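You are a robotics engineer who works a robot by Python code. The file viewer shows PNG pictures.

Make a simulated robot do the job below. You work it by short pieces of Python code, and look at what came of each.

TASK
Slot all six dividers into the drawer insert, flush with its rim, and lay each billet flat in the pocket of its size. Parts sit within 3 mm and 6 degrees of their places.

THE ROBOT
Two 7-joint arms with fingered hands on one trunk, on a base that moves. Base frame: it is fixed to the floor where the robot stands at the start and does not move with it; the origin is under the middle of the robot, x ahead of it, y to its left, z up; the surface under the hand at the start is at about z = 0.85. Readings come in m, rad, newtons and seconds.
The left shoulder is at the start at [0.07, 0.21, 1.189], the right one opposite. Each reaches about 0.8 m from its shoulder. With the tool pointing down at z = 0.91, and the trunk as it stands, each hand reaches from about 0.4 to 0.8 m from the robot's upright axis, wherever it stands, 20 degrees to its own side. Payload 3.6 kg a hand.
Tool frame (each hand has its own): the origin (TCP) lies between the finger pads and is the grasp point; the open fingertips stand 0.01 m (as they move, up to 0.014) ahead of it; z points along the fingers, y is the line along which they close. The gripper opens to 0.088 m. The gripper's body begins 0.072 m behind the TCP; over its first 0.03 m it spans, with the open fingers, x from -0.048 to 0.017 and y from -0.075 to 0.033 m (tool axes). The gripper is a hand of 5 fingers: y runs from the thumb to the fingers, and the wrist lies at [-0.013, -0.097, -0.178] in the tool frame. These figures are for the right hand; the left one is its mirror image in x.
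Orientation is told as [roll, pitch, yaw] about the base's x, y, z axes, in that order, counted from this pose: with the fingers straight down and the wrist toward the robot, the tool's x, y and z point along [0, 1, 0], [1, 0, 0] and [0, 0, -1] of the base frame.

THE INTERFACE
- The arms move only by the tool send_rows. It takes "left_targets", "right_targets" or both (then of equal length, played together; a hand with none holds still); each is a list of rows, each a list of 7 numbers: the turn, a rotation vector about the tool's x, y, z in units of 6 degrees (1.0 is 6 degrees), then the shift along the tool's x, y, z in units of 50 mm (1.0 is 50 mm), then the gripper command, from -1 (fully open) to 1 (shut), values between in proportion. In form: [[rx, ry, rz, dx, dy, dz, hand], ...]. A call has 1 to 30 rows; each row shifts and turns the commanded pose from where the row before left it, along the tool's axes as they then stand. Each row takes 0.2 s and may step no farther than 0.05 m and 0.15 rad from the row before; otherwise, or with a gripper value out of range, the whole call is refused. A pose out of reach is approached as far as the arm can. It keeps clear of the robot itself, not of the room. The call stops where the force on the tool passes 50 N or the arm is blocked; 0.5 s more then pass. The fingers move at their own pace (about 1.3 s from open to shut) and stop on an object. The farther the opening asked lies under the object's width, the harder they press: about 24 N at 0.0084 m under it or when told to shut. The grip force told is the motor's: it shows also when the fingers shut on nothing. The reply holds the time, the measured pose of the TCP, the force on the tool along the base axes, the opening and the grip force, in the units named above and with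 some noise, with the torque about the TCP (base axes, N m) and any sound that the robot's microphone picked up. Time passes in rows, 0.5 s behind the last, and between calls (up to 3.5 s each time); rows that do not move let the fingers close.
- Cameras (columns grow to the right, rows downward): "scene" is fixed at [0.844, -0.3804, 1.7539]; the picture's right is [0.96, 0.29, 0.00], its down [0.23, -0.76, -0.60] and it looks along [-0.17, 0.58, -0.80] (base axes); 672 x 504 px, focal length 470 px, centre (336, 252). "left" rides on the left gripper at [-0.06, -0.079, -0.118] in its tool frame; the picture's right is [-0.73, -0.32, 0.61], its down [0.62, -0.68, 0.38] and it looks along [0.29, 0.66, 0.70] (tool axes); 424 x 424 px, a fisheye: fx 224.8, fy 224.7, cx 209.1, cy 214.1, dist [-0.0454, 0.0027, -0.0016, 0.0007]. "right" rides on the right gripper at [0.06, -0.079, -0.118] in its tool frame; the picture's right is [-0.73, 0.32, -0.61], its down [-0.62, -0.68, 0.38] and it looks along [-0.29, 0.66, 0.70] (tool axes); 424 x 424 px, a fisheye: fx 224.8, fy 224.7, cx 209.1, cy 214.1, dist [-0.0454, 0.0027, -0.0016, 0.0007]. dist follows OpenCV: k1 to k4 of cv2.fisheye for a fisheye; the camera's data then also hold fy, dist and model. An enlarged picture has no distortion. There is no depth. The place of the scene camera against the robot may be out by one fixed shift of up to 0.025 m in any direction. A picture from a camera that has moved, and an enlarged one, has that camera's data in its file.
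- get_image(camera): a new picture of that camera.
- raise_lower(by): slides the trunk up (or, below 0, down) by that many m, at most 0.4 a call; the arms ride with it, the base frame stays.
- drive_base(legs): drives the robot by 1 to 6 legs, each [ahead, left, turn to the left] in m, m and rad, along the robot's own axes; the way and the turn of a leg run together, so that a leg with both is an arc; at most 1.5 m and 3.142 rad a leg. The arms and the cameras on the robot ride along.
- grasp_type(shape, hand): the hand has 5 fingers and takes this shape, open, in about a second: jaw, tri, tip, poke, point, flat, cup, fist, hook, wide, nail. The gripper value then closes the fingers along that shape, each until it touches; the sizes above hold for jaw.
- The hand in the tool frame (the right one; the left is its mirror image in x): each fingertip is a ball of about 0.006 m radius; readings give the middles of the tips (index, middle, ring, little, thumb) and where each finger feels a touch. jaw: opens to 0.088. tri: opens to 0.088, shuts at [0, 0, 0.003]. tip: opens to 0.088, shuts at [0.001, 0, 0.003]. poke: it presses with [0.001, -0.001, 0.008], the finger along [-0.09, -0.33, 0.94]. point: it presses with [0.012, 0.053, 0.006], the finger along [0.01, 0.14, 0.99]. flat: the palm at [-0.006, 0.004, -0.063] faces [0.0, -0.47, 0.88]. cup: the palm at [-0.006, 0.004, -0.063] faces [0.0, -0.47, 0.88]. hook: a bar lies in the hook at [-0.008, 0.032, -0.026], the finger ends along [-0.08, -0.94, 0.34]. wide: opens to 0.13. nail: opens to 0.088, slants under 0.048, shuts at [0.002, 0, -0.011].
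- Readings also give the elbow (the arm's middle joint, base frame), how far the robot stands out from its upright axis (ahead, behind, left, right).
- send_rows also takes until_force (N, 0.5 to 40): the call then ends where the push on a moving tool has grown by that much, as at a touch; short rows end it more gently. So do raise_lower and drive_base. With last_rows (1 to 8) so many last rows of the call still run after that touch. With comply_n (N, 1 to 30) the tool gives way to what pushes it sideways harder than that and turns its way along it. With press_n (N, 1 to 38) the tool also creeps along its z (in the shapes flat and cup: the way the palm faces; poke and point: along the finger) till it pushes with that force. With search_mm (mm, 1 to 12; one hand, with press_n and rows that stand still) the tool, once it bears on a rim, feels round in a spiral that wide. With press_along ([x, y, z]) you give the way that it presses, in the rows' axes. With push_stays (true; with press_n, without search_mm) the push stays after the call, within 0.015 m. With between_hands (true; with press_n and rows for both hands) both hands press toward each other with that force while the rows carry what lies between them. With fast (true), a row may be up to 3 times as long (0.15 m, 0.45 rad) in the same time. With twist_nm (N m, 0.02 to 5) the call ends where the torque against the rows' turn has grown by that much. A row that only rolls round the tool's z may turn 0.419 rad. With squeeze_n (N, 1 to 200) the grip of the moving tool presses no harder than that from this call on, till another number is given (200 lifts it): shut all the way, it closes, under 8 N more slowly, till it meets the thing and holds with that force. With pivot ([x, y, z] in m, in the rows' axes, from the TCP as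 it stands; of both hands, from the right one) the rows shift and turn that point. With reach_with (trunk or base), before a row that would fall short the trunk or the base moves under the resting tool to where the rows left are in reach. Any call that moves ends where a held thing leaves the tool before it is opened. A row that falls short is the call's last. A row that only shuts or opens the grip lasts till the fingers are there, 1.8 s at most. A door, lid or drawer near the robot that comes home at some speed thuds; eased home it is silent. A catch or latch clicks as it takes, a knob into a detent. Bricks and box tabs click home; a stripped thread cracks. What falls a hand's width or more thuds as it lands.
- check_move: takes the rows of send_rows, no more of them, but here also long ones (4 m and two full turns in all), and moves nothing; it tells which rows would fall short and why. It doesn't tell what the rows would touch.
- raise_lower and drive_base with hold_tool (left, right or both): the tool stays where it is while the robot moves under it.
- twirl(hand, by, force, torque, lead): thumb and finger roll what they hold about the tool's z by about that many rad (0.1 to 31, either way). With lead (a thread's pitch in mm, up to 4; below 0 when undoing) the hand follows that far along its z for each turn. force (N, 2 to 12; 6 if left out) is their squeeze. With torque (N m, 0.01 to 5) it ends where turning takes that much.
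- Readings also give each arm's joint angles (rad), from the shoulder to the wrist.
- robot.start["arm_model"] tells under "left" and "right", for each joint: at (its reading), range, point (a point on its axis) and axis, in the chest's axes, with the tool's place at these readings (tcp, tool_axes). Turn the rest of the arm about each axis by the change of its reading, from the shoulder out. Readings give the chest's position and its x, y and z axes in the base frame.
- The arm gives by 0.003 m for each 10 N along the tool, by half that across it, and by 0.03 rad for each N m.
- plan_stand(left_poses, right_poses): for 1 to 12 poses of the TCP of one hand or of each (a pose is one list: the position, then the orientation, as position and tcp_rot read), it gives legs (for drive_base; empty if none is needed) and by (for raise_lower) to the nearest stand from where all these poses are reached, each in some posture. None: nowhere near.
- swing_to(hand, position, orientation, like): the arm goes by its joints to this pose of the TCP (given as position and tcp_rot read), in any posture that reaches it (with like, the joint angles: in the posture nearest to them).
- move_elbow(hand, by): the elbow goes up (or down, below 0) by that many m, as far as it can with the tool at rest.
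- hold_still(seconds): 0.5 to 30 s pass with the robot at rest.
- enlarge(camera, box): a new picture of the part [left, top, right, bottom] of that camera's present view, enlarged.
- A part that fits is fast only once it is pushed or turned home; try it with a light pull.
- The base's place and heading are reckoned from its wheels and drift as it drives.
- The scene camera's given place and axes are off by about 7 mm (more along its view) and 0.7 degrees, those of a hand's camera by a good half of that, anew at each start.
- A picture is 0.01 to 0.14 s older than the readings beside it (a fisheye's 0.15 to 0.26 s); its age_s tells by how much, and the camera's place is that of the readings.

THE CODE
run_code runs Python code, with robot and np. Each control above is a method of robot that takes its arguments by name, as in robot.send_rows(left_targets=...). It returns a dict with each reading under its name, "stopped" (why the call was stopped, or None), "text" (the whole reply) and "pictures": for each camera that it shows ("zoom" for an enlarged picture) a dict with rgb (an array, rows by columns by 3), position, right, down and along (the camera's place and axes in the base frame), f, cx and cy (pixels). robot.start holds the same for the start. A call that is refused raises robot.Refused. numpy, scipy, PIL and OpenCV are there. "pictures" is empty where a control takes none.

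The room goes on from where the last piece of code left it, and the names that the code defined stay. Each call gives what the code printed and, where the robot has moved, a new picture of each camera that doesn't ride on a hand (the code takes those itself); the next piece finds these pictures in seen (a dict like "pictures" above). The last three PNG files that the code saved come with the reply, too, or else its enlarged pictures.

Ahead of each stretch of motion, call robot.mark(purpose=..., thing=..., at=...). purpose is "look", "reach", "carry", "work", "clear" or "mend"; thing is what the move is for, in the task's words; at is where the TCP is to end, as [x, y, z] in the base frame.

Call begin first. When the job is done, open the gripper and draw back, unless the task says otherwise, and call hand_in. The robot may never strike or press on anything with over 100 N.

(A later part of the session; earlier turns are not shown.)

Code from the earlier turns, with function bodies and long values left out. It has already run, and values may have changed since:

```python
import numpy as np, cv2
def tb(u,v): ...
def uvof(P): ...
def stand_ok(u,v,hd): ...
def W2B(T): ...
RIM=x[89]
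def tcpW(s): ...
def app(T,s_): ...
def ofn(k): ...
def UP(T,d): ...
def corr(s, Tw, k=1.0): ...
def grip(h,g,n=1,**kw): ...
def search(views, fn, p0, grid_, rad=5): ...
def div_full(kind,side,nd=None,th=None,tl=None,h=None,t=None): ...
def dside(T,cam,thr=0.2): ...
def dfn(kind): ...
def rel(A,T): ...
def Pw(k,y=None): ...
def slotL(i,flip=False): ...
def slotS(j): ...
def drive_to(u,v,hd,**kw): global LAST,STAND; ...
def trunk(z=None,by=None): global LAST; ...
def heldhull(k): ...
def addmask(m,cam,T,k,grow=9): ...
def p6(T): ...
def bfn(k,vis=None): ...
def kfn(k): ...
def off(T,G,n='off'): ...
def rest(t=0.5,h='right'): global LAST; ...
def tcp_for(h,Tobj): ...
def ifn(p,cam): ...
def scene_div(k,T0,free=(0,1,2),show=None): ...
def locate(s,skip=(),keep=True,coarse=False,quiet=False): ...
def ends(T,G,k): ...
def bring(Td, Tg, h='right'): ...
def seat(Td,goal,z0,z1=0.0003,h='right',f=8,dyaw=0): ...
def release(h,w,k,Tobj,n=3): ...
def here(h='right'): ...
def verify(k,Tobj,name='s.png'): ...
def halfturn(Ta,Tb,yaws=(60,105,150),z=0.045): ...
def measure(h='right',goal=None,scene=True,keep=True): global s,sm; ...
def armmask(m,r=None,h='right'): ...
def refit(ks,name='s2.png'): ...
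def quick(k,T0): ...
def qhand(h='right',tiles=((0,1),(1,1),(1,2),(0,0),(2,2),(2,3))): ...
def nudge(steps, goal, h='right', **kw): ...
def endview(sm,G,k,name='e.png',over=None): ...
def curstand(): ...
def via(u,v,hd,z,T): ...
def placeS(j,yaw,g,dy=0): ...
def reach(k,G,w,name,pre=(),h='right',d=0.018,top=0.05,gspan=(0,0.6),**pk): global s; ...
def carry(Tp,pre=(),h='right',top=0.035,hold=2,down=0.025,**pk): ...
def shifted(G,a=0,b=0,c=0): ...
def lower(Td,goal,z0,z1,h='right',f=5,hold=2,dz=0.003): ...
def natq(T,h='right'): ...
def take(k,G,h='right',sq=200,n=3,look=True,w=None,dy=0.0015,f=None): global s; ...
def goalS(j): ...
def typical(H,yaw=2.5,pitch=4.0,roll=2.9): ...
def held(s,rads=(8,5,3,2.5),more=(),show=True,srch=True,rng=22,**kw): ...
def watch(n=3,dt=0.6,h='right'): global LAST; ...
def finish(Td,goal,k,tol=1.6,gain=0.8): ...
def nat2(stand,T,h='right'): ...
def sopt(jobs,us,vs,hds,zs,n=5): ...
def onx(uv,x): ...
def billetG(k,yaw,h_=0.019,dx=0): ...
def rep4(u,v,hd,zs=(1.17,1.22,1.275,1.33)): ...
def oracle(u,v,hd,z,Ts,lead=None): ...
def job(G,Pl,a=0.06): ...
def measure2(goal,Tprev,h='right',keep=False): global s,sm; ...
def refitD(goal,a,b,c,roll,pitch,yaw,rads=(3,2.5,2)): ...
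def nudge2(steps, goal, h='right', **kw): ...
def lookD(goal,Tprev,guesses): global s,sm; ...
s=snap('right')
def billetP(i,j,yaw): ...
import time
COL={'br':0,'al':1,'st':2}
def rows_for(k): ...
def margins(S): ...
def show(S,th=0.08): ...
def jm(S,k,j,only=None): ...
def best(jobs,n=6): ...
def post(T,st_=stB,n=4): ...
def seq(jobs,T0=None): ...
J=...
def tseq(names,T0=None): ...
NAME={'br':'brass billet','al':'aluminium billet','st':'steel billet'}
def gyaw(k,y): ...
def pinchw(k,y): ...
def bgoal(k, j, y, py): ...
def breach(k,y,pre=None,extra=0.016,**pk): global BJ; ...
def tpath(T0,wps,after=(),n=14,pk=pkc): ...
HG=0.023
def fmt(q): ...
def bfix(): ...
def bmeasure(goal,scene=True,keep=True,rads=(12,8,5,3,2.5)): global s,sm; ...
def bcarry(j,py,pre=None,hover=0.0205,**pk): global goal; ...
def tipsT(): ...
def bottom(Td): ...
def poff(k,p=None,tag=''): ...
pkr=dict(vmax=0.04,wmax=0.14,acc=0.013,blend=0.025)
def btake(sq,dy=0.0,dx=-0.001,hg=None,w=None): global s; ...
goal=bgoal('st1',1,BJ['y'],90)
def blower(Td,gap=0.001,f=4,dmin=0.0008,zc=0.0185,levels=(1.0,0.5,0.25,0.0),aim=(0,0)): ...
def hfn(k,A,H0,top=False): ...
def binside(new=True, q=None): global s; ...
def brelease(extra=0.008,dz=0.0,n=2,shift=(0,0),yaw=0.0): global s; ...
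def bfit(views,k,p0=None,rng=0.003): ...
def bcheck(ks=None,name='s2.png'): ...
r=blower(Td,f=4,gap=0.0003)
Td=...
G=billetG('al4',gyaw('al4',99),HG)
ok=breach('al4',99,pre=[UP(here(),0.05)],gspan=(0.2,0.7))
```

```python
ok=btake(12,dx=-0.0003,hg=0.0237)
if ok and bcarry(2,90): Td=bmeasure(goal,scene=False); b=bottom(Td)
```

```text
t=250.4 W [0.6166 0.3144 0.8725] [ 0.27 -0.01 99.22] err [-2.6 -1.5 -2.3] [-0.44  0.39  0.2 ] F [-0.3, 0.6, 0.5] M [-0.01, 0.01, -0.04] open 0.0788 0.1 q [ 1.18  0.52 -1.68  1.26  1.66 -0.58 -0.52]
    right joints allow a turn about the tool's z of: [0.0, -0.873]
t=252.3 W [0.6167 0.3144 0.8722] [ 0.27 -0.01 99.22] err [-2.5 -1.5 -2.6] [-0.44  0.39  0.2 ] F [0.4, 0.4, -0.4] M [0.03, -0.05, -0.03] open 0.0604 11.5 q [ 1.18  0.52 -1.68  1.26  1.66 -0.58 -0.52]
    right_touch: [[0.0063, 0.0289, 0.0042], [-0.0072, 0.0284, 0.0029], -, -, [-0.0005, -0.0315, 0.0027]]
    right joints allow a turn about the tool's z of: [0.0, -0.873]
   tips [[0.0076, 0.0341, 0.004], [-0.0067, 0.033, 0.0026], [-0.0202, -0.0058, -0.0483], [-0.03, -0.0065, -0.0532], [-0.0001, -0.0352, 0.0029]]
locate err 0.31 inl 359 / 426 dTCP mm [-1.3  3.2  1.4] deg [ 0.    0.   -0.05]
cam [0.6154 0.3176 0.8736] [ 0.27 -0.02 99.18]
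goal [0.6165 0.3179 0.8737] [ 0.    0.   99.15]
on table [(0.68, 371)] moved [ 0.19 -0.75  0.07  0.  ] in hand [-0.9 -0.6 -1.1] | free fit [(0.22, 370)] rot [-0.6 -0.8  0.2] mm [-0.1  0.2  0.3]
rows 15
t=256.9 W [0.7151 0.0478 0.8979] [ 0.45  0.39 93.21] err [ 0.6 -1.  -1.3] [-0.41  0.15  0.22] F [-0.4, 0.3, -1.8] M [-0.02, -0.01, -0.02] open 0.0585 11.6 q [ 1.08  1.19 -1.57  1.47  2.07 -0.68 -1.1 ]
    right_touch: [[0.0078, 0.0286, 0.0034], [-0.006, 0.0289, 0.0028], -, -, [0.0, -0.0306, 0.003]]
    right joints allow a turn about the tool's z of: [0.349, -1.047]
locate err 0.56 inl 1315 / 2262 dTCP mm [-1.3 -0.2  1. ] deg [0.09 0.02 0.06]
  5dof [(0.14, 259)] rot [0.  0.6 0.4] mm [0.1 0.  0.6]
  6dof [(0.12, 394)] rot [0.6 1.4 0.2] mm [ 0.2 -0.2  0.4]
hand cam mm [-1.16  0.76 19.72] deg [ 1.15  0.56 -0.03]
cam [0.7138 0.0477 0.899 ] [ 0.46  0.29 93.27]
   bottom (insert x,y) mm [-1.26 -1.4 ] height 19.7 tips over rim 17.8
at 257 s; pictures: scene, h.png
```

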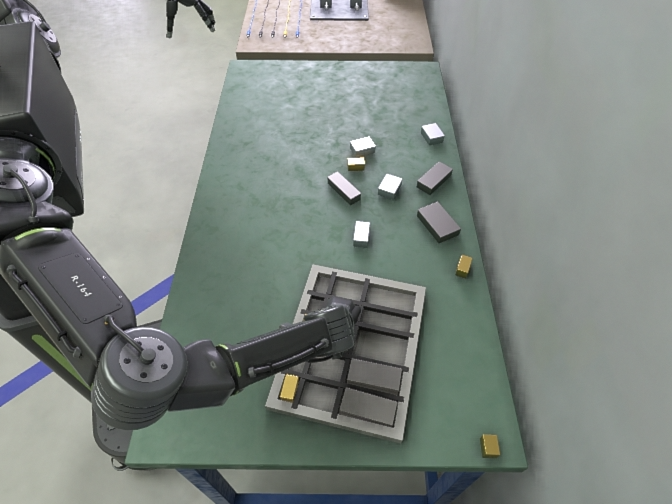

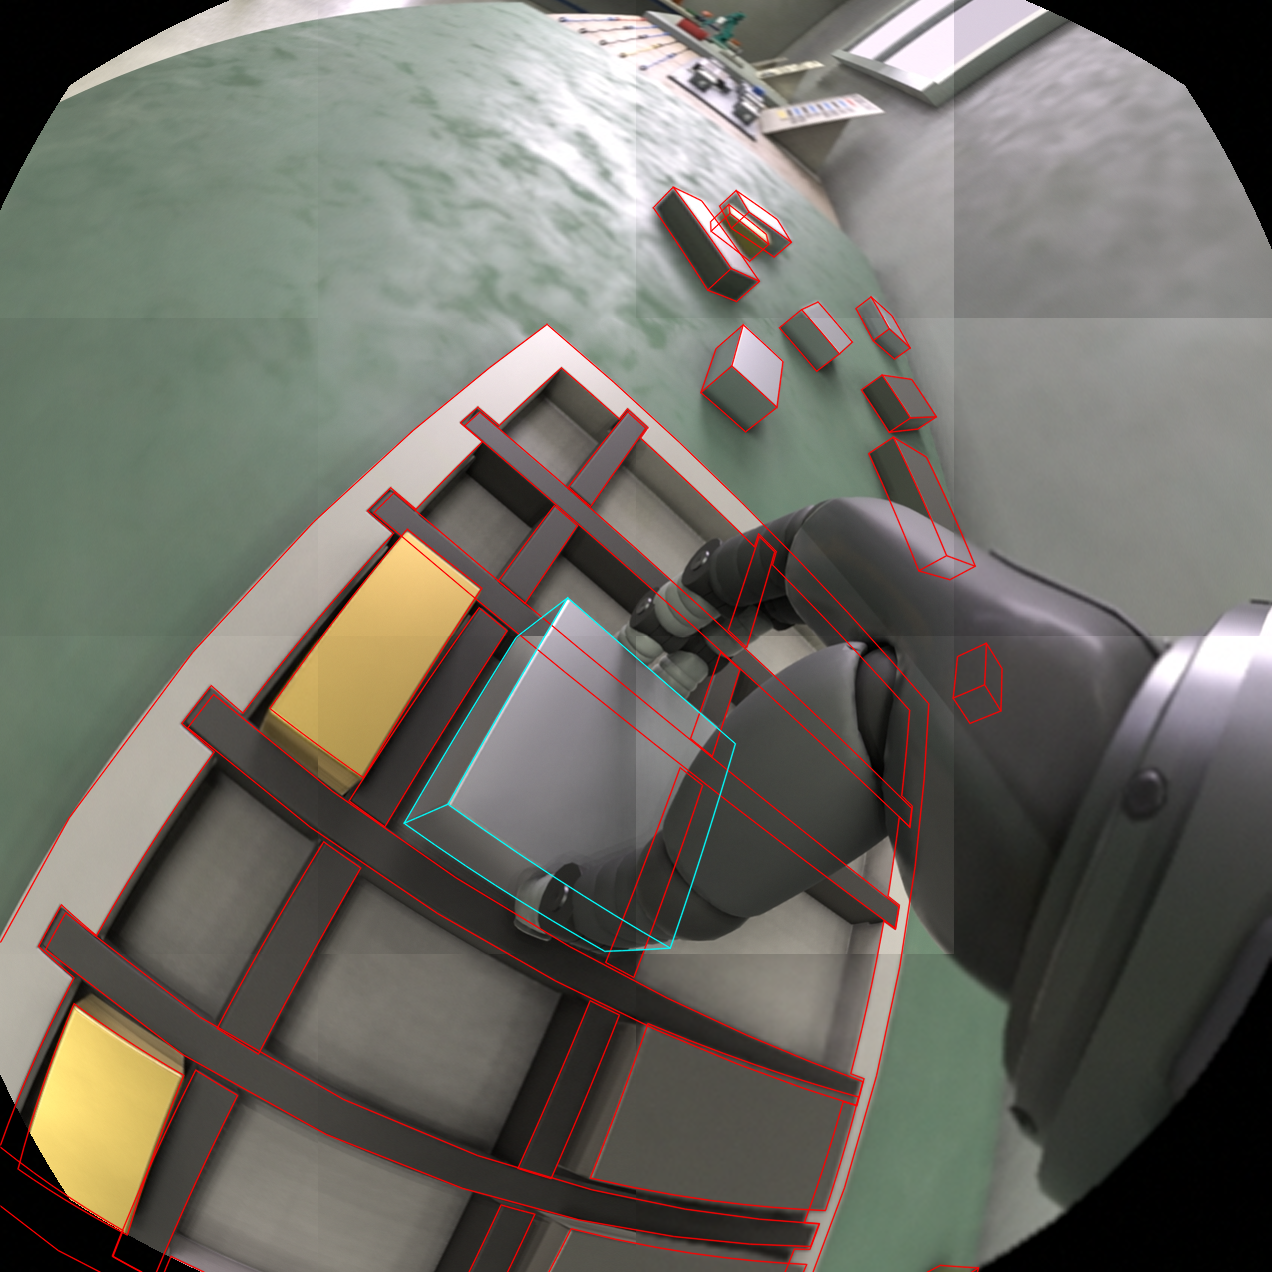

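```python
def bfinish(Td,extra,f=4,gap=0.0005,aim=(0,0),**kw):
    r=blower(Td,f=f,gap=gap,aim=aim,**kw)
    if not r or r['stopped']: binside(); return False
    Td,b1,q1=binside(); fn,pose=hfn(BJ['k'],tcpW(s),BJ['H0']); T0=pose(BJ['q']); b0=bottom(T0); b=0.6*b0+0.4*b1-np.array(aim)
    low=app(tcpW(s),tipsT())[:,2].min()-0.0065-RIM
    if np.linalg.norm(b)>0.0026: print('too far off'); return False
    dz=max(low-0.0028,0); sh=-b*0.7 if np.linalg.norm(b)>0.0011 else (0,0)
    brelease(extra,dz=dz if dz>0.001 or any(sh) else 0,shift=tuple(sh)); return True
ok=bfinish(Td,0.002)
```

```text
level 1.0 drop mm 3.2
t=258.2 W [0.7154 0.0501 0.8818] [-0.47 -0.3  93.21] err [ 0.3 -0.  -0.9] [-0.29  0.39  0.2 ] F [0.3, -0.2, -0.3] M [0.07, -0.03, 0.0] open 0.0586 11.7 q [ 1.03  1.17 -1.56  1.44  2.09 -0.64 -1.16]
    right_touch: [[0.0082, 0.0293, 0.0039], [-0.0069, 0.0298, 0.0052], -, -, [0.0002, -0.0303, 0.0029]]
    right joints allow a turn about the tool's z of: [0.175, -1.396]
locate err 0.61 inl 1235 / 2154 dTCP mm [-1.3 -0.8  1.8] deg [0.06 0.02 0.09]
 unchanged:   bottom (insert x,y) mm [-0.44  0.42] height 4.4 tips over rim 2.7
  top fit [(0.07, 184)] rot [ 0.2  1.3 -0.1] mm [ 0.2 -0.1  0.5]
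   mm [0.39 0.42 4.41] deg [ 0.57 -0.1   0.41]
   bottom (insert x,y) mm [-0.66  0.43] height 4.4 tips over rim 2.7
   bottom (insert x,y) mm [-0.44  0.42] height 4.4 tips over rim 2.7
t=258.9 W [0.7152 0.0497 0.8815] [-0.53 -0.42 93.21] err [-0.  -0.3 -1.2] [-0.17  0.34  0.2 ] F [0.2, -0.7, 0.8] M [0.07, -0.01, 0.0] open 0.0621 0.1 q [ 1.02  1.17 -1.55  1.44  2.09 -0.64 -1.16]
    right_touch: [[0.012, 0.0366, 0.0102], [-0.0081, 0.0327, 0.0094], -, -, [-0.0004, -0.0325, 0.0028]]
    right joints allow a turn about the tool's z of: [0.175, -1.396]
   tips [[0.0088, 0.0348, 0.0043], [-0.0073, 0.034, 0.0029], [0.0011, -0.0381, 0.0029]]
locate err 0.65 inl 1207 / 2235 dTCP mm [-1.5 -0.5  0.4] deg [ 0.1  -0.03  0.1 ]
   al4 [(0.05, 176)] off (insert x,y) mm [-0.57 -0.86] yaw 0.04
at 259 s; pictures: scene, h2.png
```

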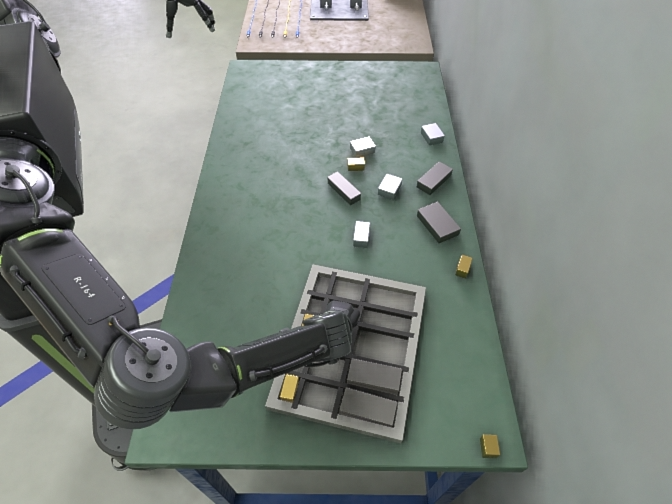

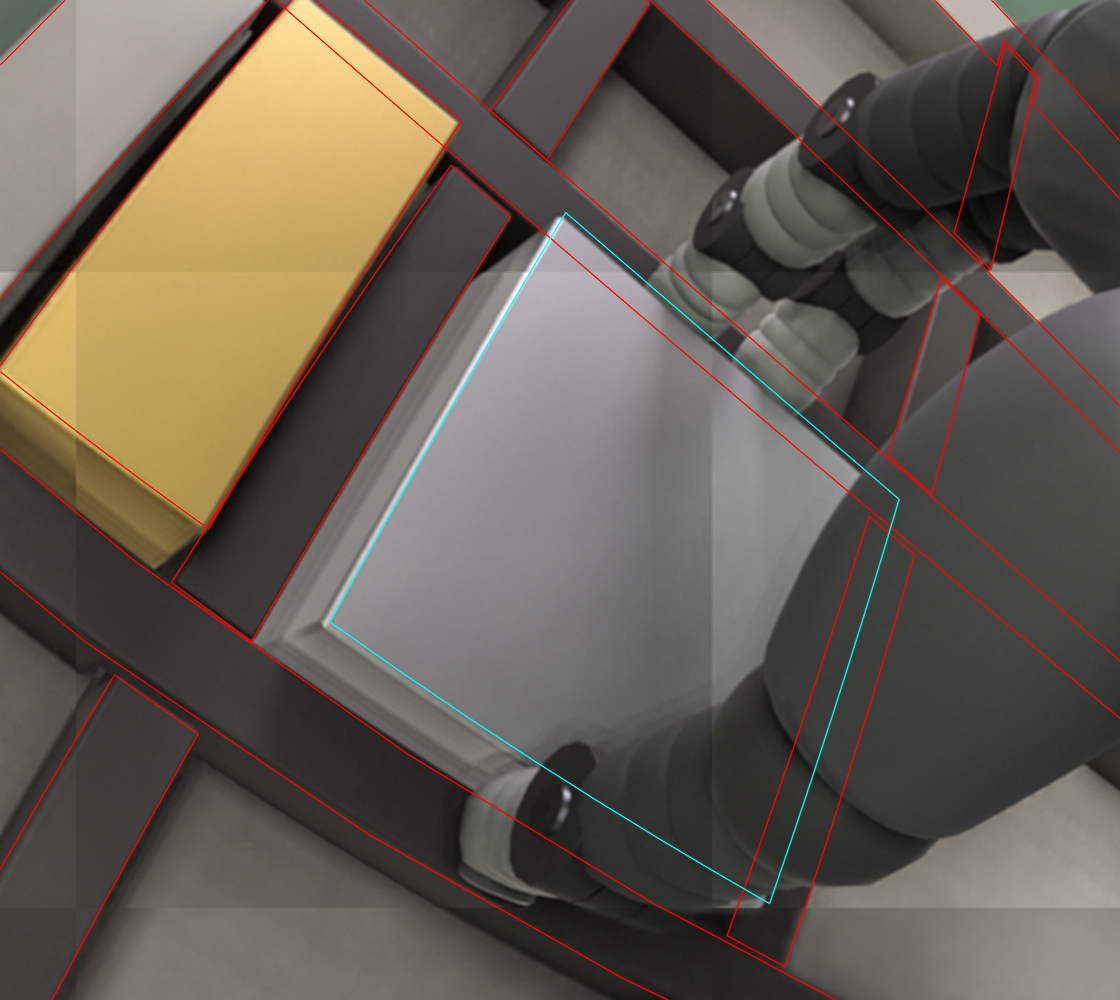

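```python
G=billetG('st2',gyaw('st2',54),HG)
print(tpath(here(),[UP(here(),0.05),UP(G,0.05),UP(G,0.018)],seq([J['st2']])[1:],pk=pkr))
robot.mark(purpose='clear',thing='aluminium billet',at=W2B(UP(here(),0.045))[:3,3].tolist())
def breach(k,y,pre=None,extra=0.016,**pk):
    global BJ
    G=billetG(k,gyaw(k,y),HG); w=pinchw(k,y)
    ok=reach(k,G,min(w+extra,0.086),NAME[k[:2]],pre=[UP(here(),0.05)] if pre is None else pre,top=0.05,**{**dict(gspan=(0.25,0.7)),**pk})
    if ok: BJ=dict(k=k,y=y,w=w)
    return ok
ok=breach('st2',54)
if ok: smI=bcheck()
```

```text
(16, 15, 'every row is in reach')
t=263.5 W [0.6112 0.4694 0.8889] [-0.34  0.38 54.01] err [-1.5 -0.4 -2.1] [-0.51 -0.05  0.19] F [-0.4, -0.6, -0.5] M [0.0, -0.01, -0.02] open 0.0501 0.1 q [ 1.19 -0.05 -1.63  0.72  0.89 -0.73  0.76]
    right joints allow a turn about the tool's z of: [0.524, -0.349]
   tips [[0.0074, 0.0314, 0.0023], [-0.0076, 0.0314, 0.0027], [-0.0211, -0.0062, -0.046], [-0.0314, -0.0074, -0.0525], [0.0002, -0.0321, 0.0036]]
locate err 0.46 inl 401 / 627 dTCP mm [-3.9  4.4  0.8] deg [0.13 0.06 0.07]
cam [0.6073 0.4737 0.8897] [-0.21  0.32 54.09]
goal [0.6127 0.4698 0.873 ] [ 0.    0.   53.82]
object moved [-0.    0.07  0.09  0.  ] [(0.23, 250)]
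insert shift [-0.08  0.05  0.    0.  ] [(0.13, 2096)]
   st1 [(0.17, 424)] off (insert x,y) mm [-0.56  2.53] yaw 1.47
   st5 [(0.15, 442)] off (insert x,y) mm [-0.04  0.09] yaw -2.43
   al4 [(0.24, 313)] off (insert x,y) mm [-0.79 -0.23] yaw -0.1
   br2 [(0.46, 198)] off (insert x,y) mm [ 0.61 -0.18] yaw 2.1
   br4 [(0.32, 203)] off (insert x,y) mm [0.95 0.27] yaw 3.44
at 263 s; pictures: scene, h.png, s2.png
```

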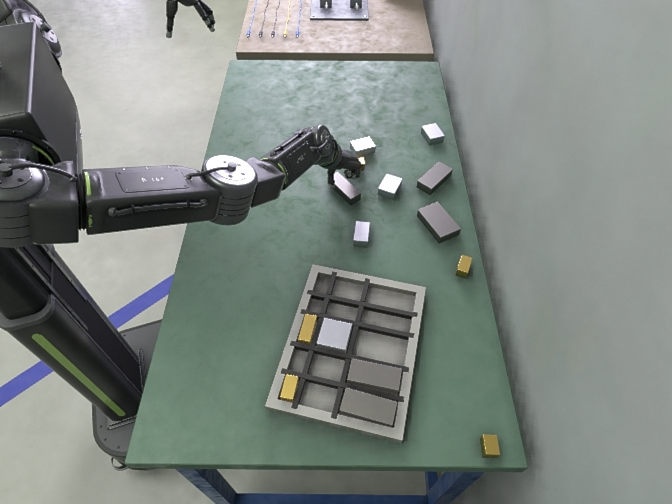

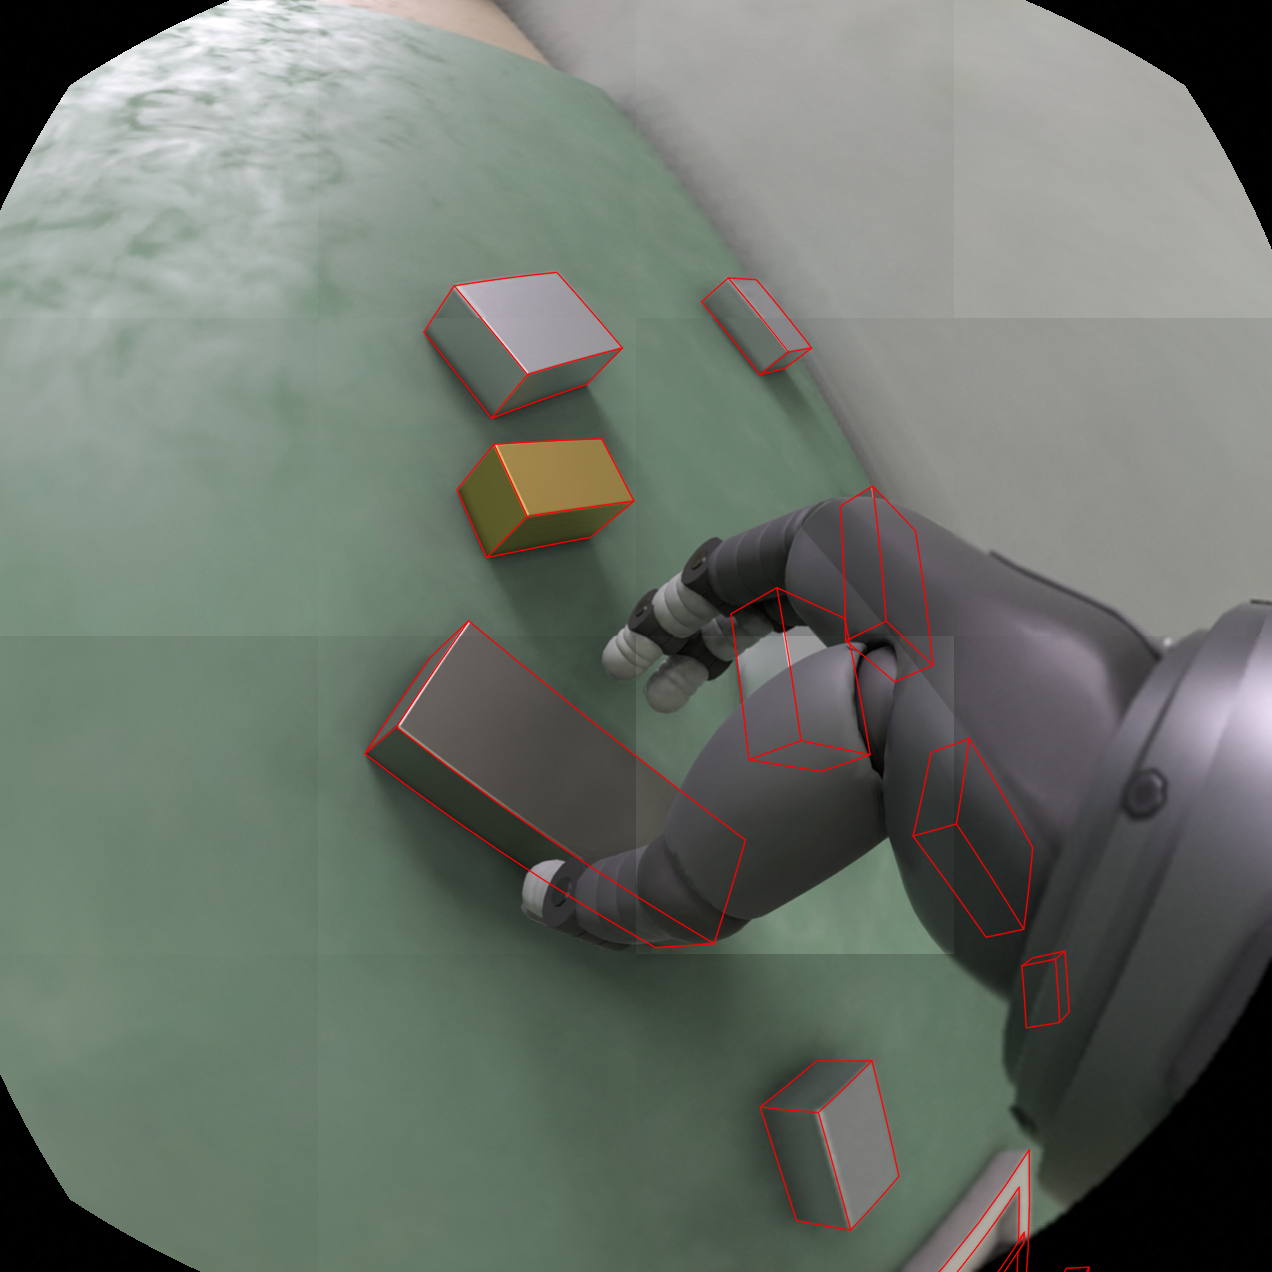

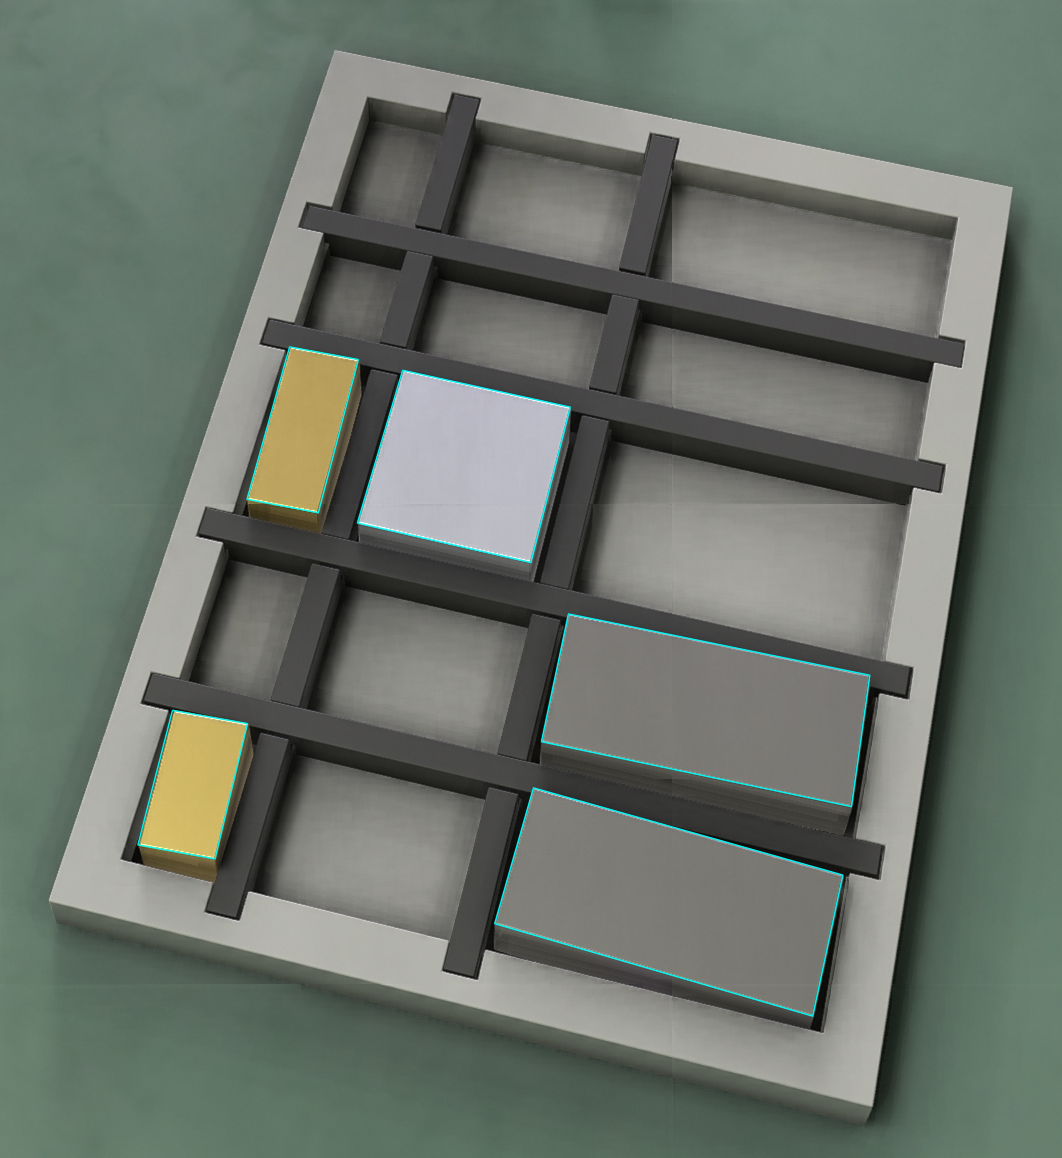

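```python
ok=btake(20,dx=0.0003,hg=0.0222)
if ok and bcarry(3,90,pre=[UP(here(),0.06)],vmax=0.035,acc=0.009,hover=0.023): Td=bmeasure(goal,scene=False); b=bottom(Td)
```

```text
t=264.8 W [0.6126 0.466  0.8699] [ 0.12  0.1  54.07] err [-5.2 -0.1 -3.5] [-0.39  0.17  0.43] F [0.3, -1.0, -0.8] M [0.01, -0.02, 0.02] open 0.0501 0.1 q [ 1.15 -0.07 -1.63  0.64  0.9  -0.68  0.72]
    right joints allow a turn about the tool's z of: [0.524, -0.175]
t=266.9 W [0.6129 0.4661 0.8696] [ 0.12  0.1  54.07] err [-4.9  0.  -3.8] [-0.39  0.17  0.43] F [1.4, 2.1, 0.4] M [0.03, -0.01, 0.04] open 0.0262 20.2 q [ 1.15 -0.07 -1.63  0.64  0.9  -0.67  0.72]
    right_touch: [[0.0075, 0.0171, 0.0035], [-0.008, 0.0175, 0.0025], -, -, [-0.0004, -0.0167, 0.0021]]
    right joints allow a turn about the tool's z of: [0.524, -0.175]
   tips [[0.0073, 0.021, 0.0026], [-0.0082, 0.0209, 0.0037], [-0.0207, -0.0062, -0.0522], [-0.0302, -0.007, -0.057], [0.0004, -0.0203, 0.0015]]
locate err 0.56 inl 266 / 455 dTCP mm [-0.5  3.3  0.5] deg [-0.02 -0.01 -0.04]
cam [0.6125 0.4694 0.8701] [ 0.1   0.11 54.03]
goal [0.6124 0.47   0.8722] [ 0.    0.   53.91]
on table [(0.31, 371)] moved [-0.14  0.33 -0.1   0.  ] in hand [ 0.4  0.7 -4.6] | free fit [(0.16, 430)] rot [ 0.2  0.3 -0.1] mm [ 0.  -0.2 -0.2]
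rows 18
t=271.8 W [0.8089 0.1159 0.895 ] [ 0.45  0.21 93.26] err [-0.2 -0.4 -3.3] [-0.12  0.34  0.01] F [0.0, -0.4, -7.6] M [0.0, -0.02, 0.04] open 0.0239 19.9 q [ 1.06  0.76 -1.26  0.76  2.01 -1.   -1.3 ]
    right_touch: [[0.0073, 0.0161, 0.0027], [-0.0067, 0.0161, 0.0043], -, -, [0.0003, -0.0178, 0.0034]]
    right joints allow a turn about the tool's z of: [0.524, -0.175]
locate err 0.41 inl 1322 / 2072 dTCP mm [ 0.3 -0.4  1.3] deg [ 0.07 -0.03  0.02]
  5dof [(0.23, 252)] rot [ 0.2 -0.2  0.9] mm [0.1 0.  3.9]
  6dof [(0.15, 363)] rot [-0.1 -1.3  1.3] mm [ 0.1 -0.8  2.2]
hand cam mm [-0.07 -1.03 17.73] deg [-0.11 -0.32 -1.03]
cam [0.8093 0.1155 0.8962] [ 0.41  0.14 93.28]
   bottom (insert x,y) mm [ 0.06 -1.08] height 17.7 tips over rim 15.6
at 272 s; pictures: scene, h.png
```

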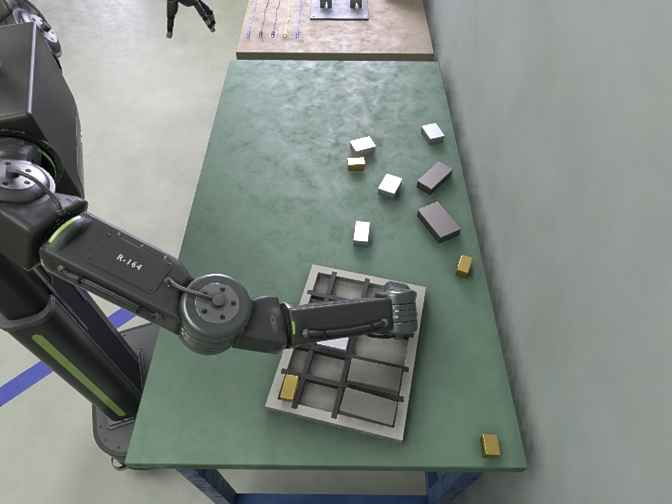

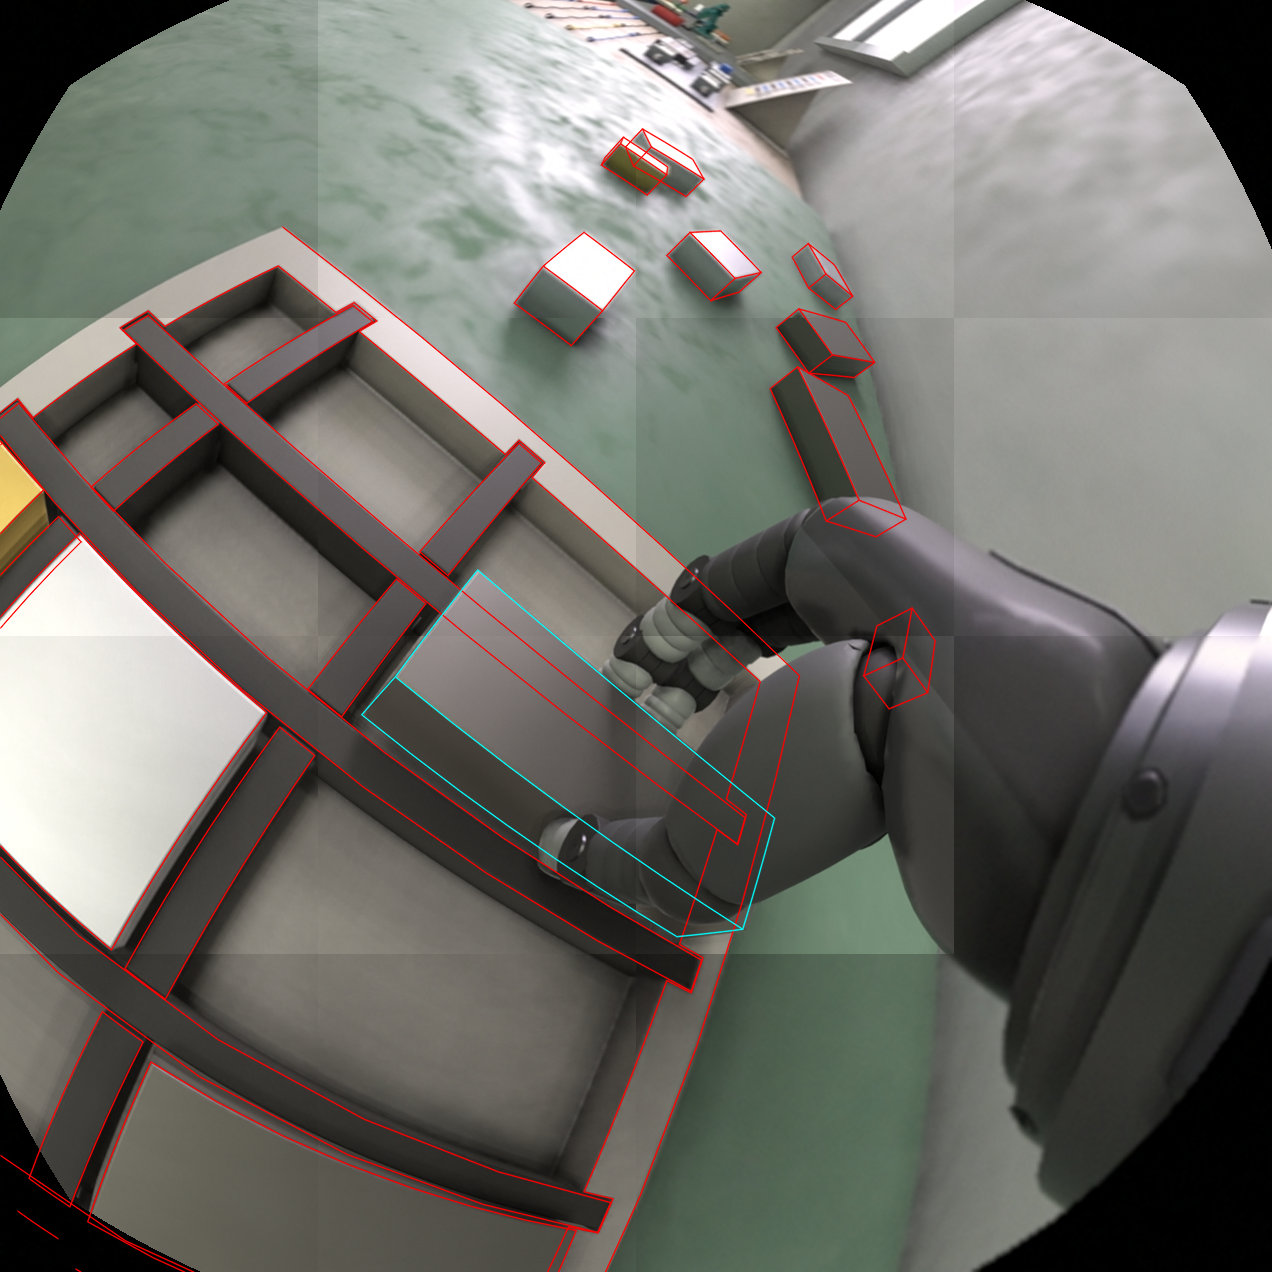

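```python
ok=bfinish(Td,0.004,f=6,gap=0.0003)
```

```text
level 1.0 drop mm 3.4
t=273.5 W [0.8092 0.1185 0.8823] [ 0.56  0.16 94.52] err [ 0.   1.2 -1.7] [-0.17  0.14  0.24] F [0.5, 0.3, -7.2] M [-0.01, -0.01, 0.0] open 0.0235 20.4 q [ 1.05  0.7  -1.24  0.66  2.02 -1.03 -1.38]
    right_touch: [[0.0069, 0.0157, 0.0036], [-0.0077, 0.0153, 0.0035], -, -, [-0.0006, -0.0178, 0.0025]]
    right joints allow a turn about the tool's z of: [0.524, 0.0]
locate err 0.5 inl 1310 / 2123 dTCP mm [-0.2 -0.4  0.5] deg [-0.01  0.04  0.05]
 unchanged:   bottom (insert x,y) mm [-0.11  1.51] height 4.3 tips over rim 2.1
  top fit [(0.17, 200)] rot [ 0.1 -0.7 -0.3] mm [ 1.  -0.3  2.8]
   mm [-1.18  1.53  4.66] deg [-0.12 -0.24  1.64]
   bottom (insert x,y) mm [-1.08  1.48] height 4.7 tips over rim 2.1
   bottom (insert x,y) mm [-0.11  1.51] height 4.3 tips over rim 2.1
t=275.5 W [0.8087 0.1174 0.8825] [ 0.56  0.16 94.52] err [-0.9  1.1 -1.5] [-0.17  0.14  0.24] F [0.4, -0.4, 0.5] M [0.0, 0.04, 0.02] open 0.0378 0.0 q [ 1.05  0.7  -1.24  0.65  2.02 -1.03 -1.38]
    right joints allow a turn about the tool's z of: [0.524, 0.0]
   tips [[0.0078, 0.0257, 0.0034], [-0.0067, 0.0246, 0.0043], [0.0, -0.0263, 0.0031]]
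locate err 0.49 inl 1364 / 2181 dTCP mm [-0.1  0.2  1.1] deg [-0.03 -0.02  0.06]
   st2 [(0.22, 216)] off (insert x,y) mm [-0.83 -0.78] yaw 2.26
at 276 s; pictures: scene, h2.png
```

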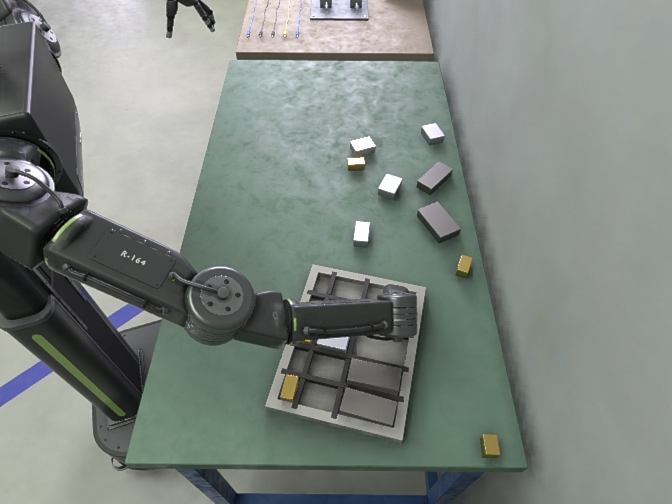

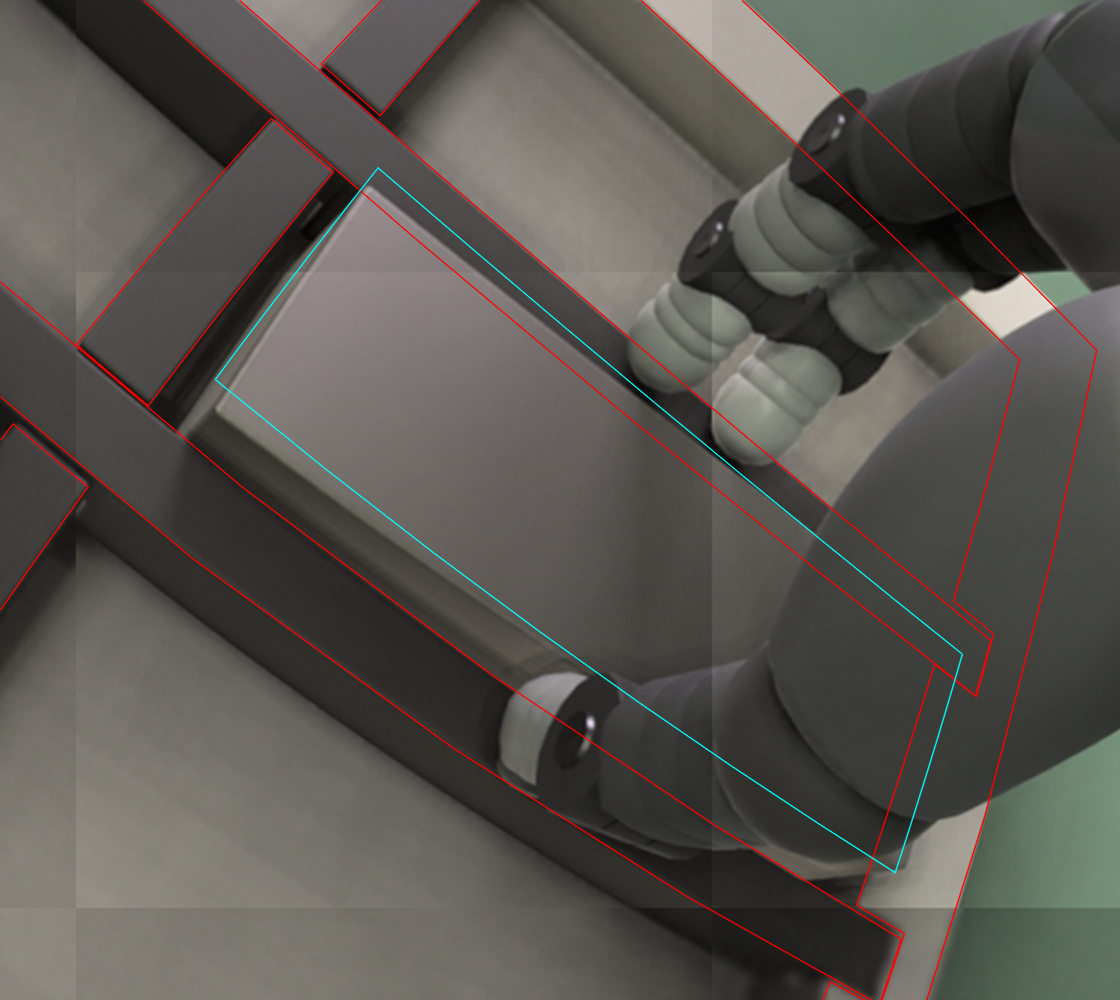

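```python
HP=0.027
JB={'br5':('br5',15,3,0),'br3>1':('br3',-5,1,0),'br3>4':('br3',-5,4,0),'br1>1':('br1',111,1,0),'br1>4':('br1',111,4,0),'al5':('al5',100,3,0),
    'al3>0':('al3',-8,0,90),'al3>1':('al3',82,1,0),'al1>1':('al1',38,1,0),'al1>0':('al1',128,0,90),'al2>4':('al2',35,4,90),'st4':('st4',44,2,90),'st3':('st3',-25,4,90)}
def jobT(n):
    k,y,j,py=JB[n]; return job(billetG(k,gyaw(k,y),HG),billetP(COL[k[:2]],j,py),0.05)
OR={}
def orc(S,names=None):
    out=[]
    for n in names or JB:
        if (S,n) not in OR: OR[S,n]=oracle(*S,jobT(n))
        r=OR[S,n]; out.append(n if r=='ok' else f'({n}:{r[1:2]})')
    print(S,stand_ok(*S[:3]),' '.join(out))
t0=time.time()
for S in [(-0.09,0.45,45,1.2),(-0.07,0.42,30,1.2),(-0.06,0.52,40,1.2),(-0.09,0.52,50,1.2),(-0.05,0.6,35,1.2),(-0.09,0.6,50,1.2),(-0.07,0.68,40,1.2),(-0.05,0.75,30,1.2),(-0.08,0.75,45,1.2)]: orc(S)
print(time.time()-t0)
```

```text
(-0.09, 0.45, 45, 1.2) True (br5:4) (br3>1:4) (br3>4:4) (br1>1:4) (br1>4:4) al5 al3>0 al3>1 (al1>1:4) (al1>0:1) (al2>4:1) st4 (st3:1)
(-0.07, 0.42, 30, 1.2) True (br5:4) (br3>1:4) br3>4 (br1>1:1) (br1>4:1) al5 (al3>0:1) al3>1 (al1>1:1) (al1>0:1) (al2>4:1) st4 (st3:1)
(-0.06, 0.52, 40, 1.2) True (br5:2) (br3>1:4) (br3>4:4) (br1>1:4) (br1>4:4) (al5:4) al3>0 al3>1 (al1>1:4) al1>0 (al2>4:1) st4 (st3:1)
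(-0.09, 0.52, 50, 1.2) True (br5:1) br3>1 (br3>4:4) (br1>1:4) (br1>4:4) al5 al3>0 al3>1 (al1>1:4) al1>0 (al2>4:1) st4 (st3:1)
(-0.05, 0.6, 35, 1.2) True (br5:1) br3>1 (br3>4:4) (br1>1:4) (br1>4:4) al5 al3>0 al3>1 (al1>1:4) al1>0 (al2>4:1) st4 (st3:2)
(-0.09, 0.6, 50, 1.2) True (br5:1) br3>1 (br3>4:4) (br1>1:4) (br1>4:4) al5 al3>0 al3>1 (al1>1:4) al1>0 (al2>4:1) st4 st3
(-0.07, 0.68, 40, 1.2) True (br5:1) br3>1 (br3>4:4) br1>1 (br1>4:4) al5 (al3>0:4) al3>1 al1>1 (al1>0:4) (al2>4:1) st4 st3
(-0.05, 0.75, 30, 1.2) True (br5:1) br3>1 br3>4 br1>1 br1>4 al5 (al3>0:4) al3>1 al1>1 (al1>0:4) al2>4 (st4:4) st3
(-0.08, 0.75, 45, 1.2) True (br5:1) br3>1 br3>4 br1>1 br1>4 al5 (al3>0:4) al3>1 al1>1 (al1>0:4) al2>4 (st4:4) st3
99.5086567401886
at 276 s; pictures: scene
```

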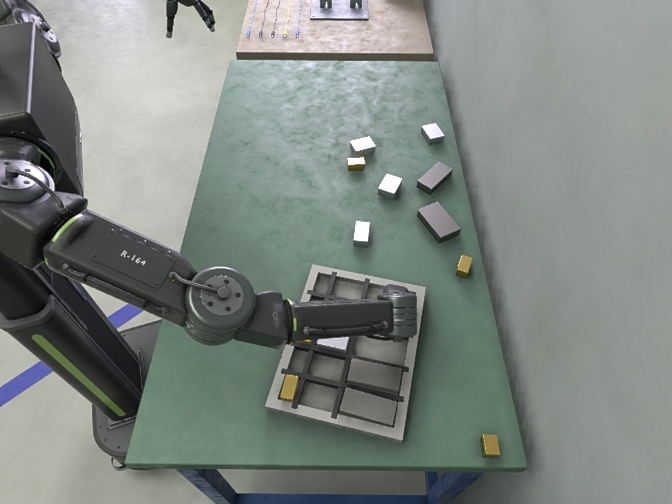

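```python
SA=(-0.09,0.45,45,1.2); SD=(-0.08,0.75,45,1.2)
G5=billetG('br5',gyaw('br5',15),HG)
print(oracle(*SA,jobT('st4')+[UP(jobT('st4')[-1],0.05)]+jobT('al3>0')+[UP(jobT('al3>0')[-1],0.05),UP(G5,0.05),G5,UP(G5,0.06)]))
for S in (SD,(-0.05,0.75,30,1.2),(-0.07,0.75,38,1.2)):
    print(S,oracle(*S,[UP(billetP(0,3,0),0.05),billetP(0,3,0)]),round(nat2((*tb(*S[:2]),np.radians(S[2]),S[3]),billetP(0,3,0)),2))
for S in (SA,(-0.08,0.44,42,1.2),(-0.07,0.42,38,1.2),(-0.08,0.44,42,1.18)): show(S)
print(uvof(G5[:3,3]))
```

```text
ok
(-0.08, 0.75, 45, 1.2) ok -1.0
(-0.05, 0.75, 30, 1.2) ok -1.0
(-0.07, 0.75, 38, 1.2) ok -1.0
STAND (-0.09, 0.45, 45, 1.2)
  g: st4@44>90[0.71] al1@38>0[0.14] al3@-8>90[0.20] al3@82>0[0.77] al5@10>90[0.17] al5@100>0[0.71] br1@111>0[0.62] br1@21>90[0.30] br3@-5>0[0.43] br5@15>0[0.27]
  place 0 0.00 0.00 0.00 0.00 0.00 | 0.00 0.00 0.00 0.00 0.05 |                         
  place 90 0.00 0.00 0.00 0.00 0.00 | 0.00 0.00 0.00 0.00 0.00 | 0.00 0.00 0.00 0.00 0.74
STAND (-0.08, 0.44, 42, 1.2)
  g: st4@44>90[0.67] al3@-8>90[0.19] al3@82>0[0.75] al5@10>90[0.19] al5@100>0[0.73] br1@111>0[0.50] br1@21>90[0.23] br3@-5>0[0.42] br5@15>0[0.41]
  place 0 0.00 0.00 0.00 0.00 0.00 | 0.00 0.00 0.00 0.04 0.03 |                         
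  place 90 0.00 0.00 0.00 0.00 0.00 | 0.00 0.00 0.00 0.00 0.13 | 0.00 0.00 0.00 0.37 0.74
STAND (-0.07, 0.42, 38, 1.2)
  g: st4@44>90[0.55] al3@82>0[0.57] al5@10>90[0.20] al5@100>0[0.77] br1@111>0[0.27] br3@-5>0[0.43] br5@15>0[0.53]
  place 0 0.00 0.00 0.00 0.00 0.00 | 0.00 0.00 0.00 0.03 0.05 |                         
  place 90 0.00 0.00 0.00 0.00 0.23 | 0.00 0.00 0.00 0.06 0.43 | 0.00 0.00 0.00 0.73 0.73
STAND (-0.08, 0.44, 42, 1.18)
  g: st4@44>90[0.70] al3@-8>90[0.19] al3@82>0[0.76] al5@10>90[0.18] al5@100>0[0.70] br1@111>0[0.52] br1@21>90[0.22] br3@-5>0[0.41] br3@85>90[0.13] br5@15>0[0.46]
  place 0 0.00 0.00 0.00 0.00 0.00 | 0.00 0.00 0.00 0.00 0.02 |                         
  place 90 0.00 0.00 0.00 0.00 0.00 | 0.00 0.00 0.00 0.00 0.00 | 0.00 0.00 0.00 0.09 0.68
[0.6606 0.0268]
at 276 s; pictures: scene
```

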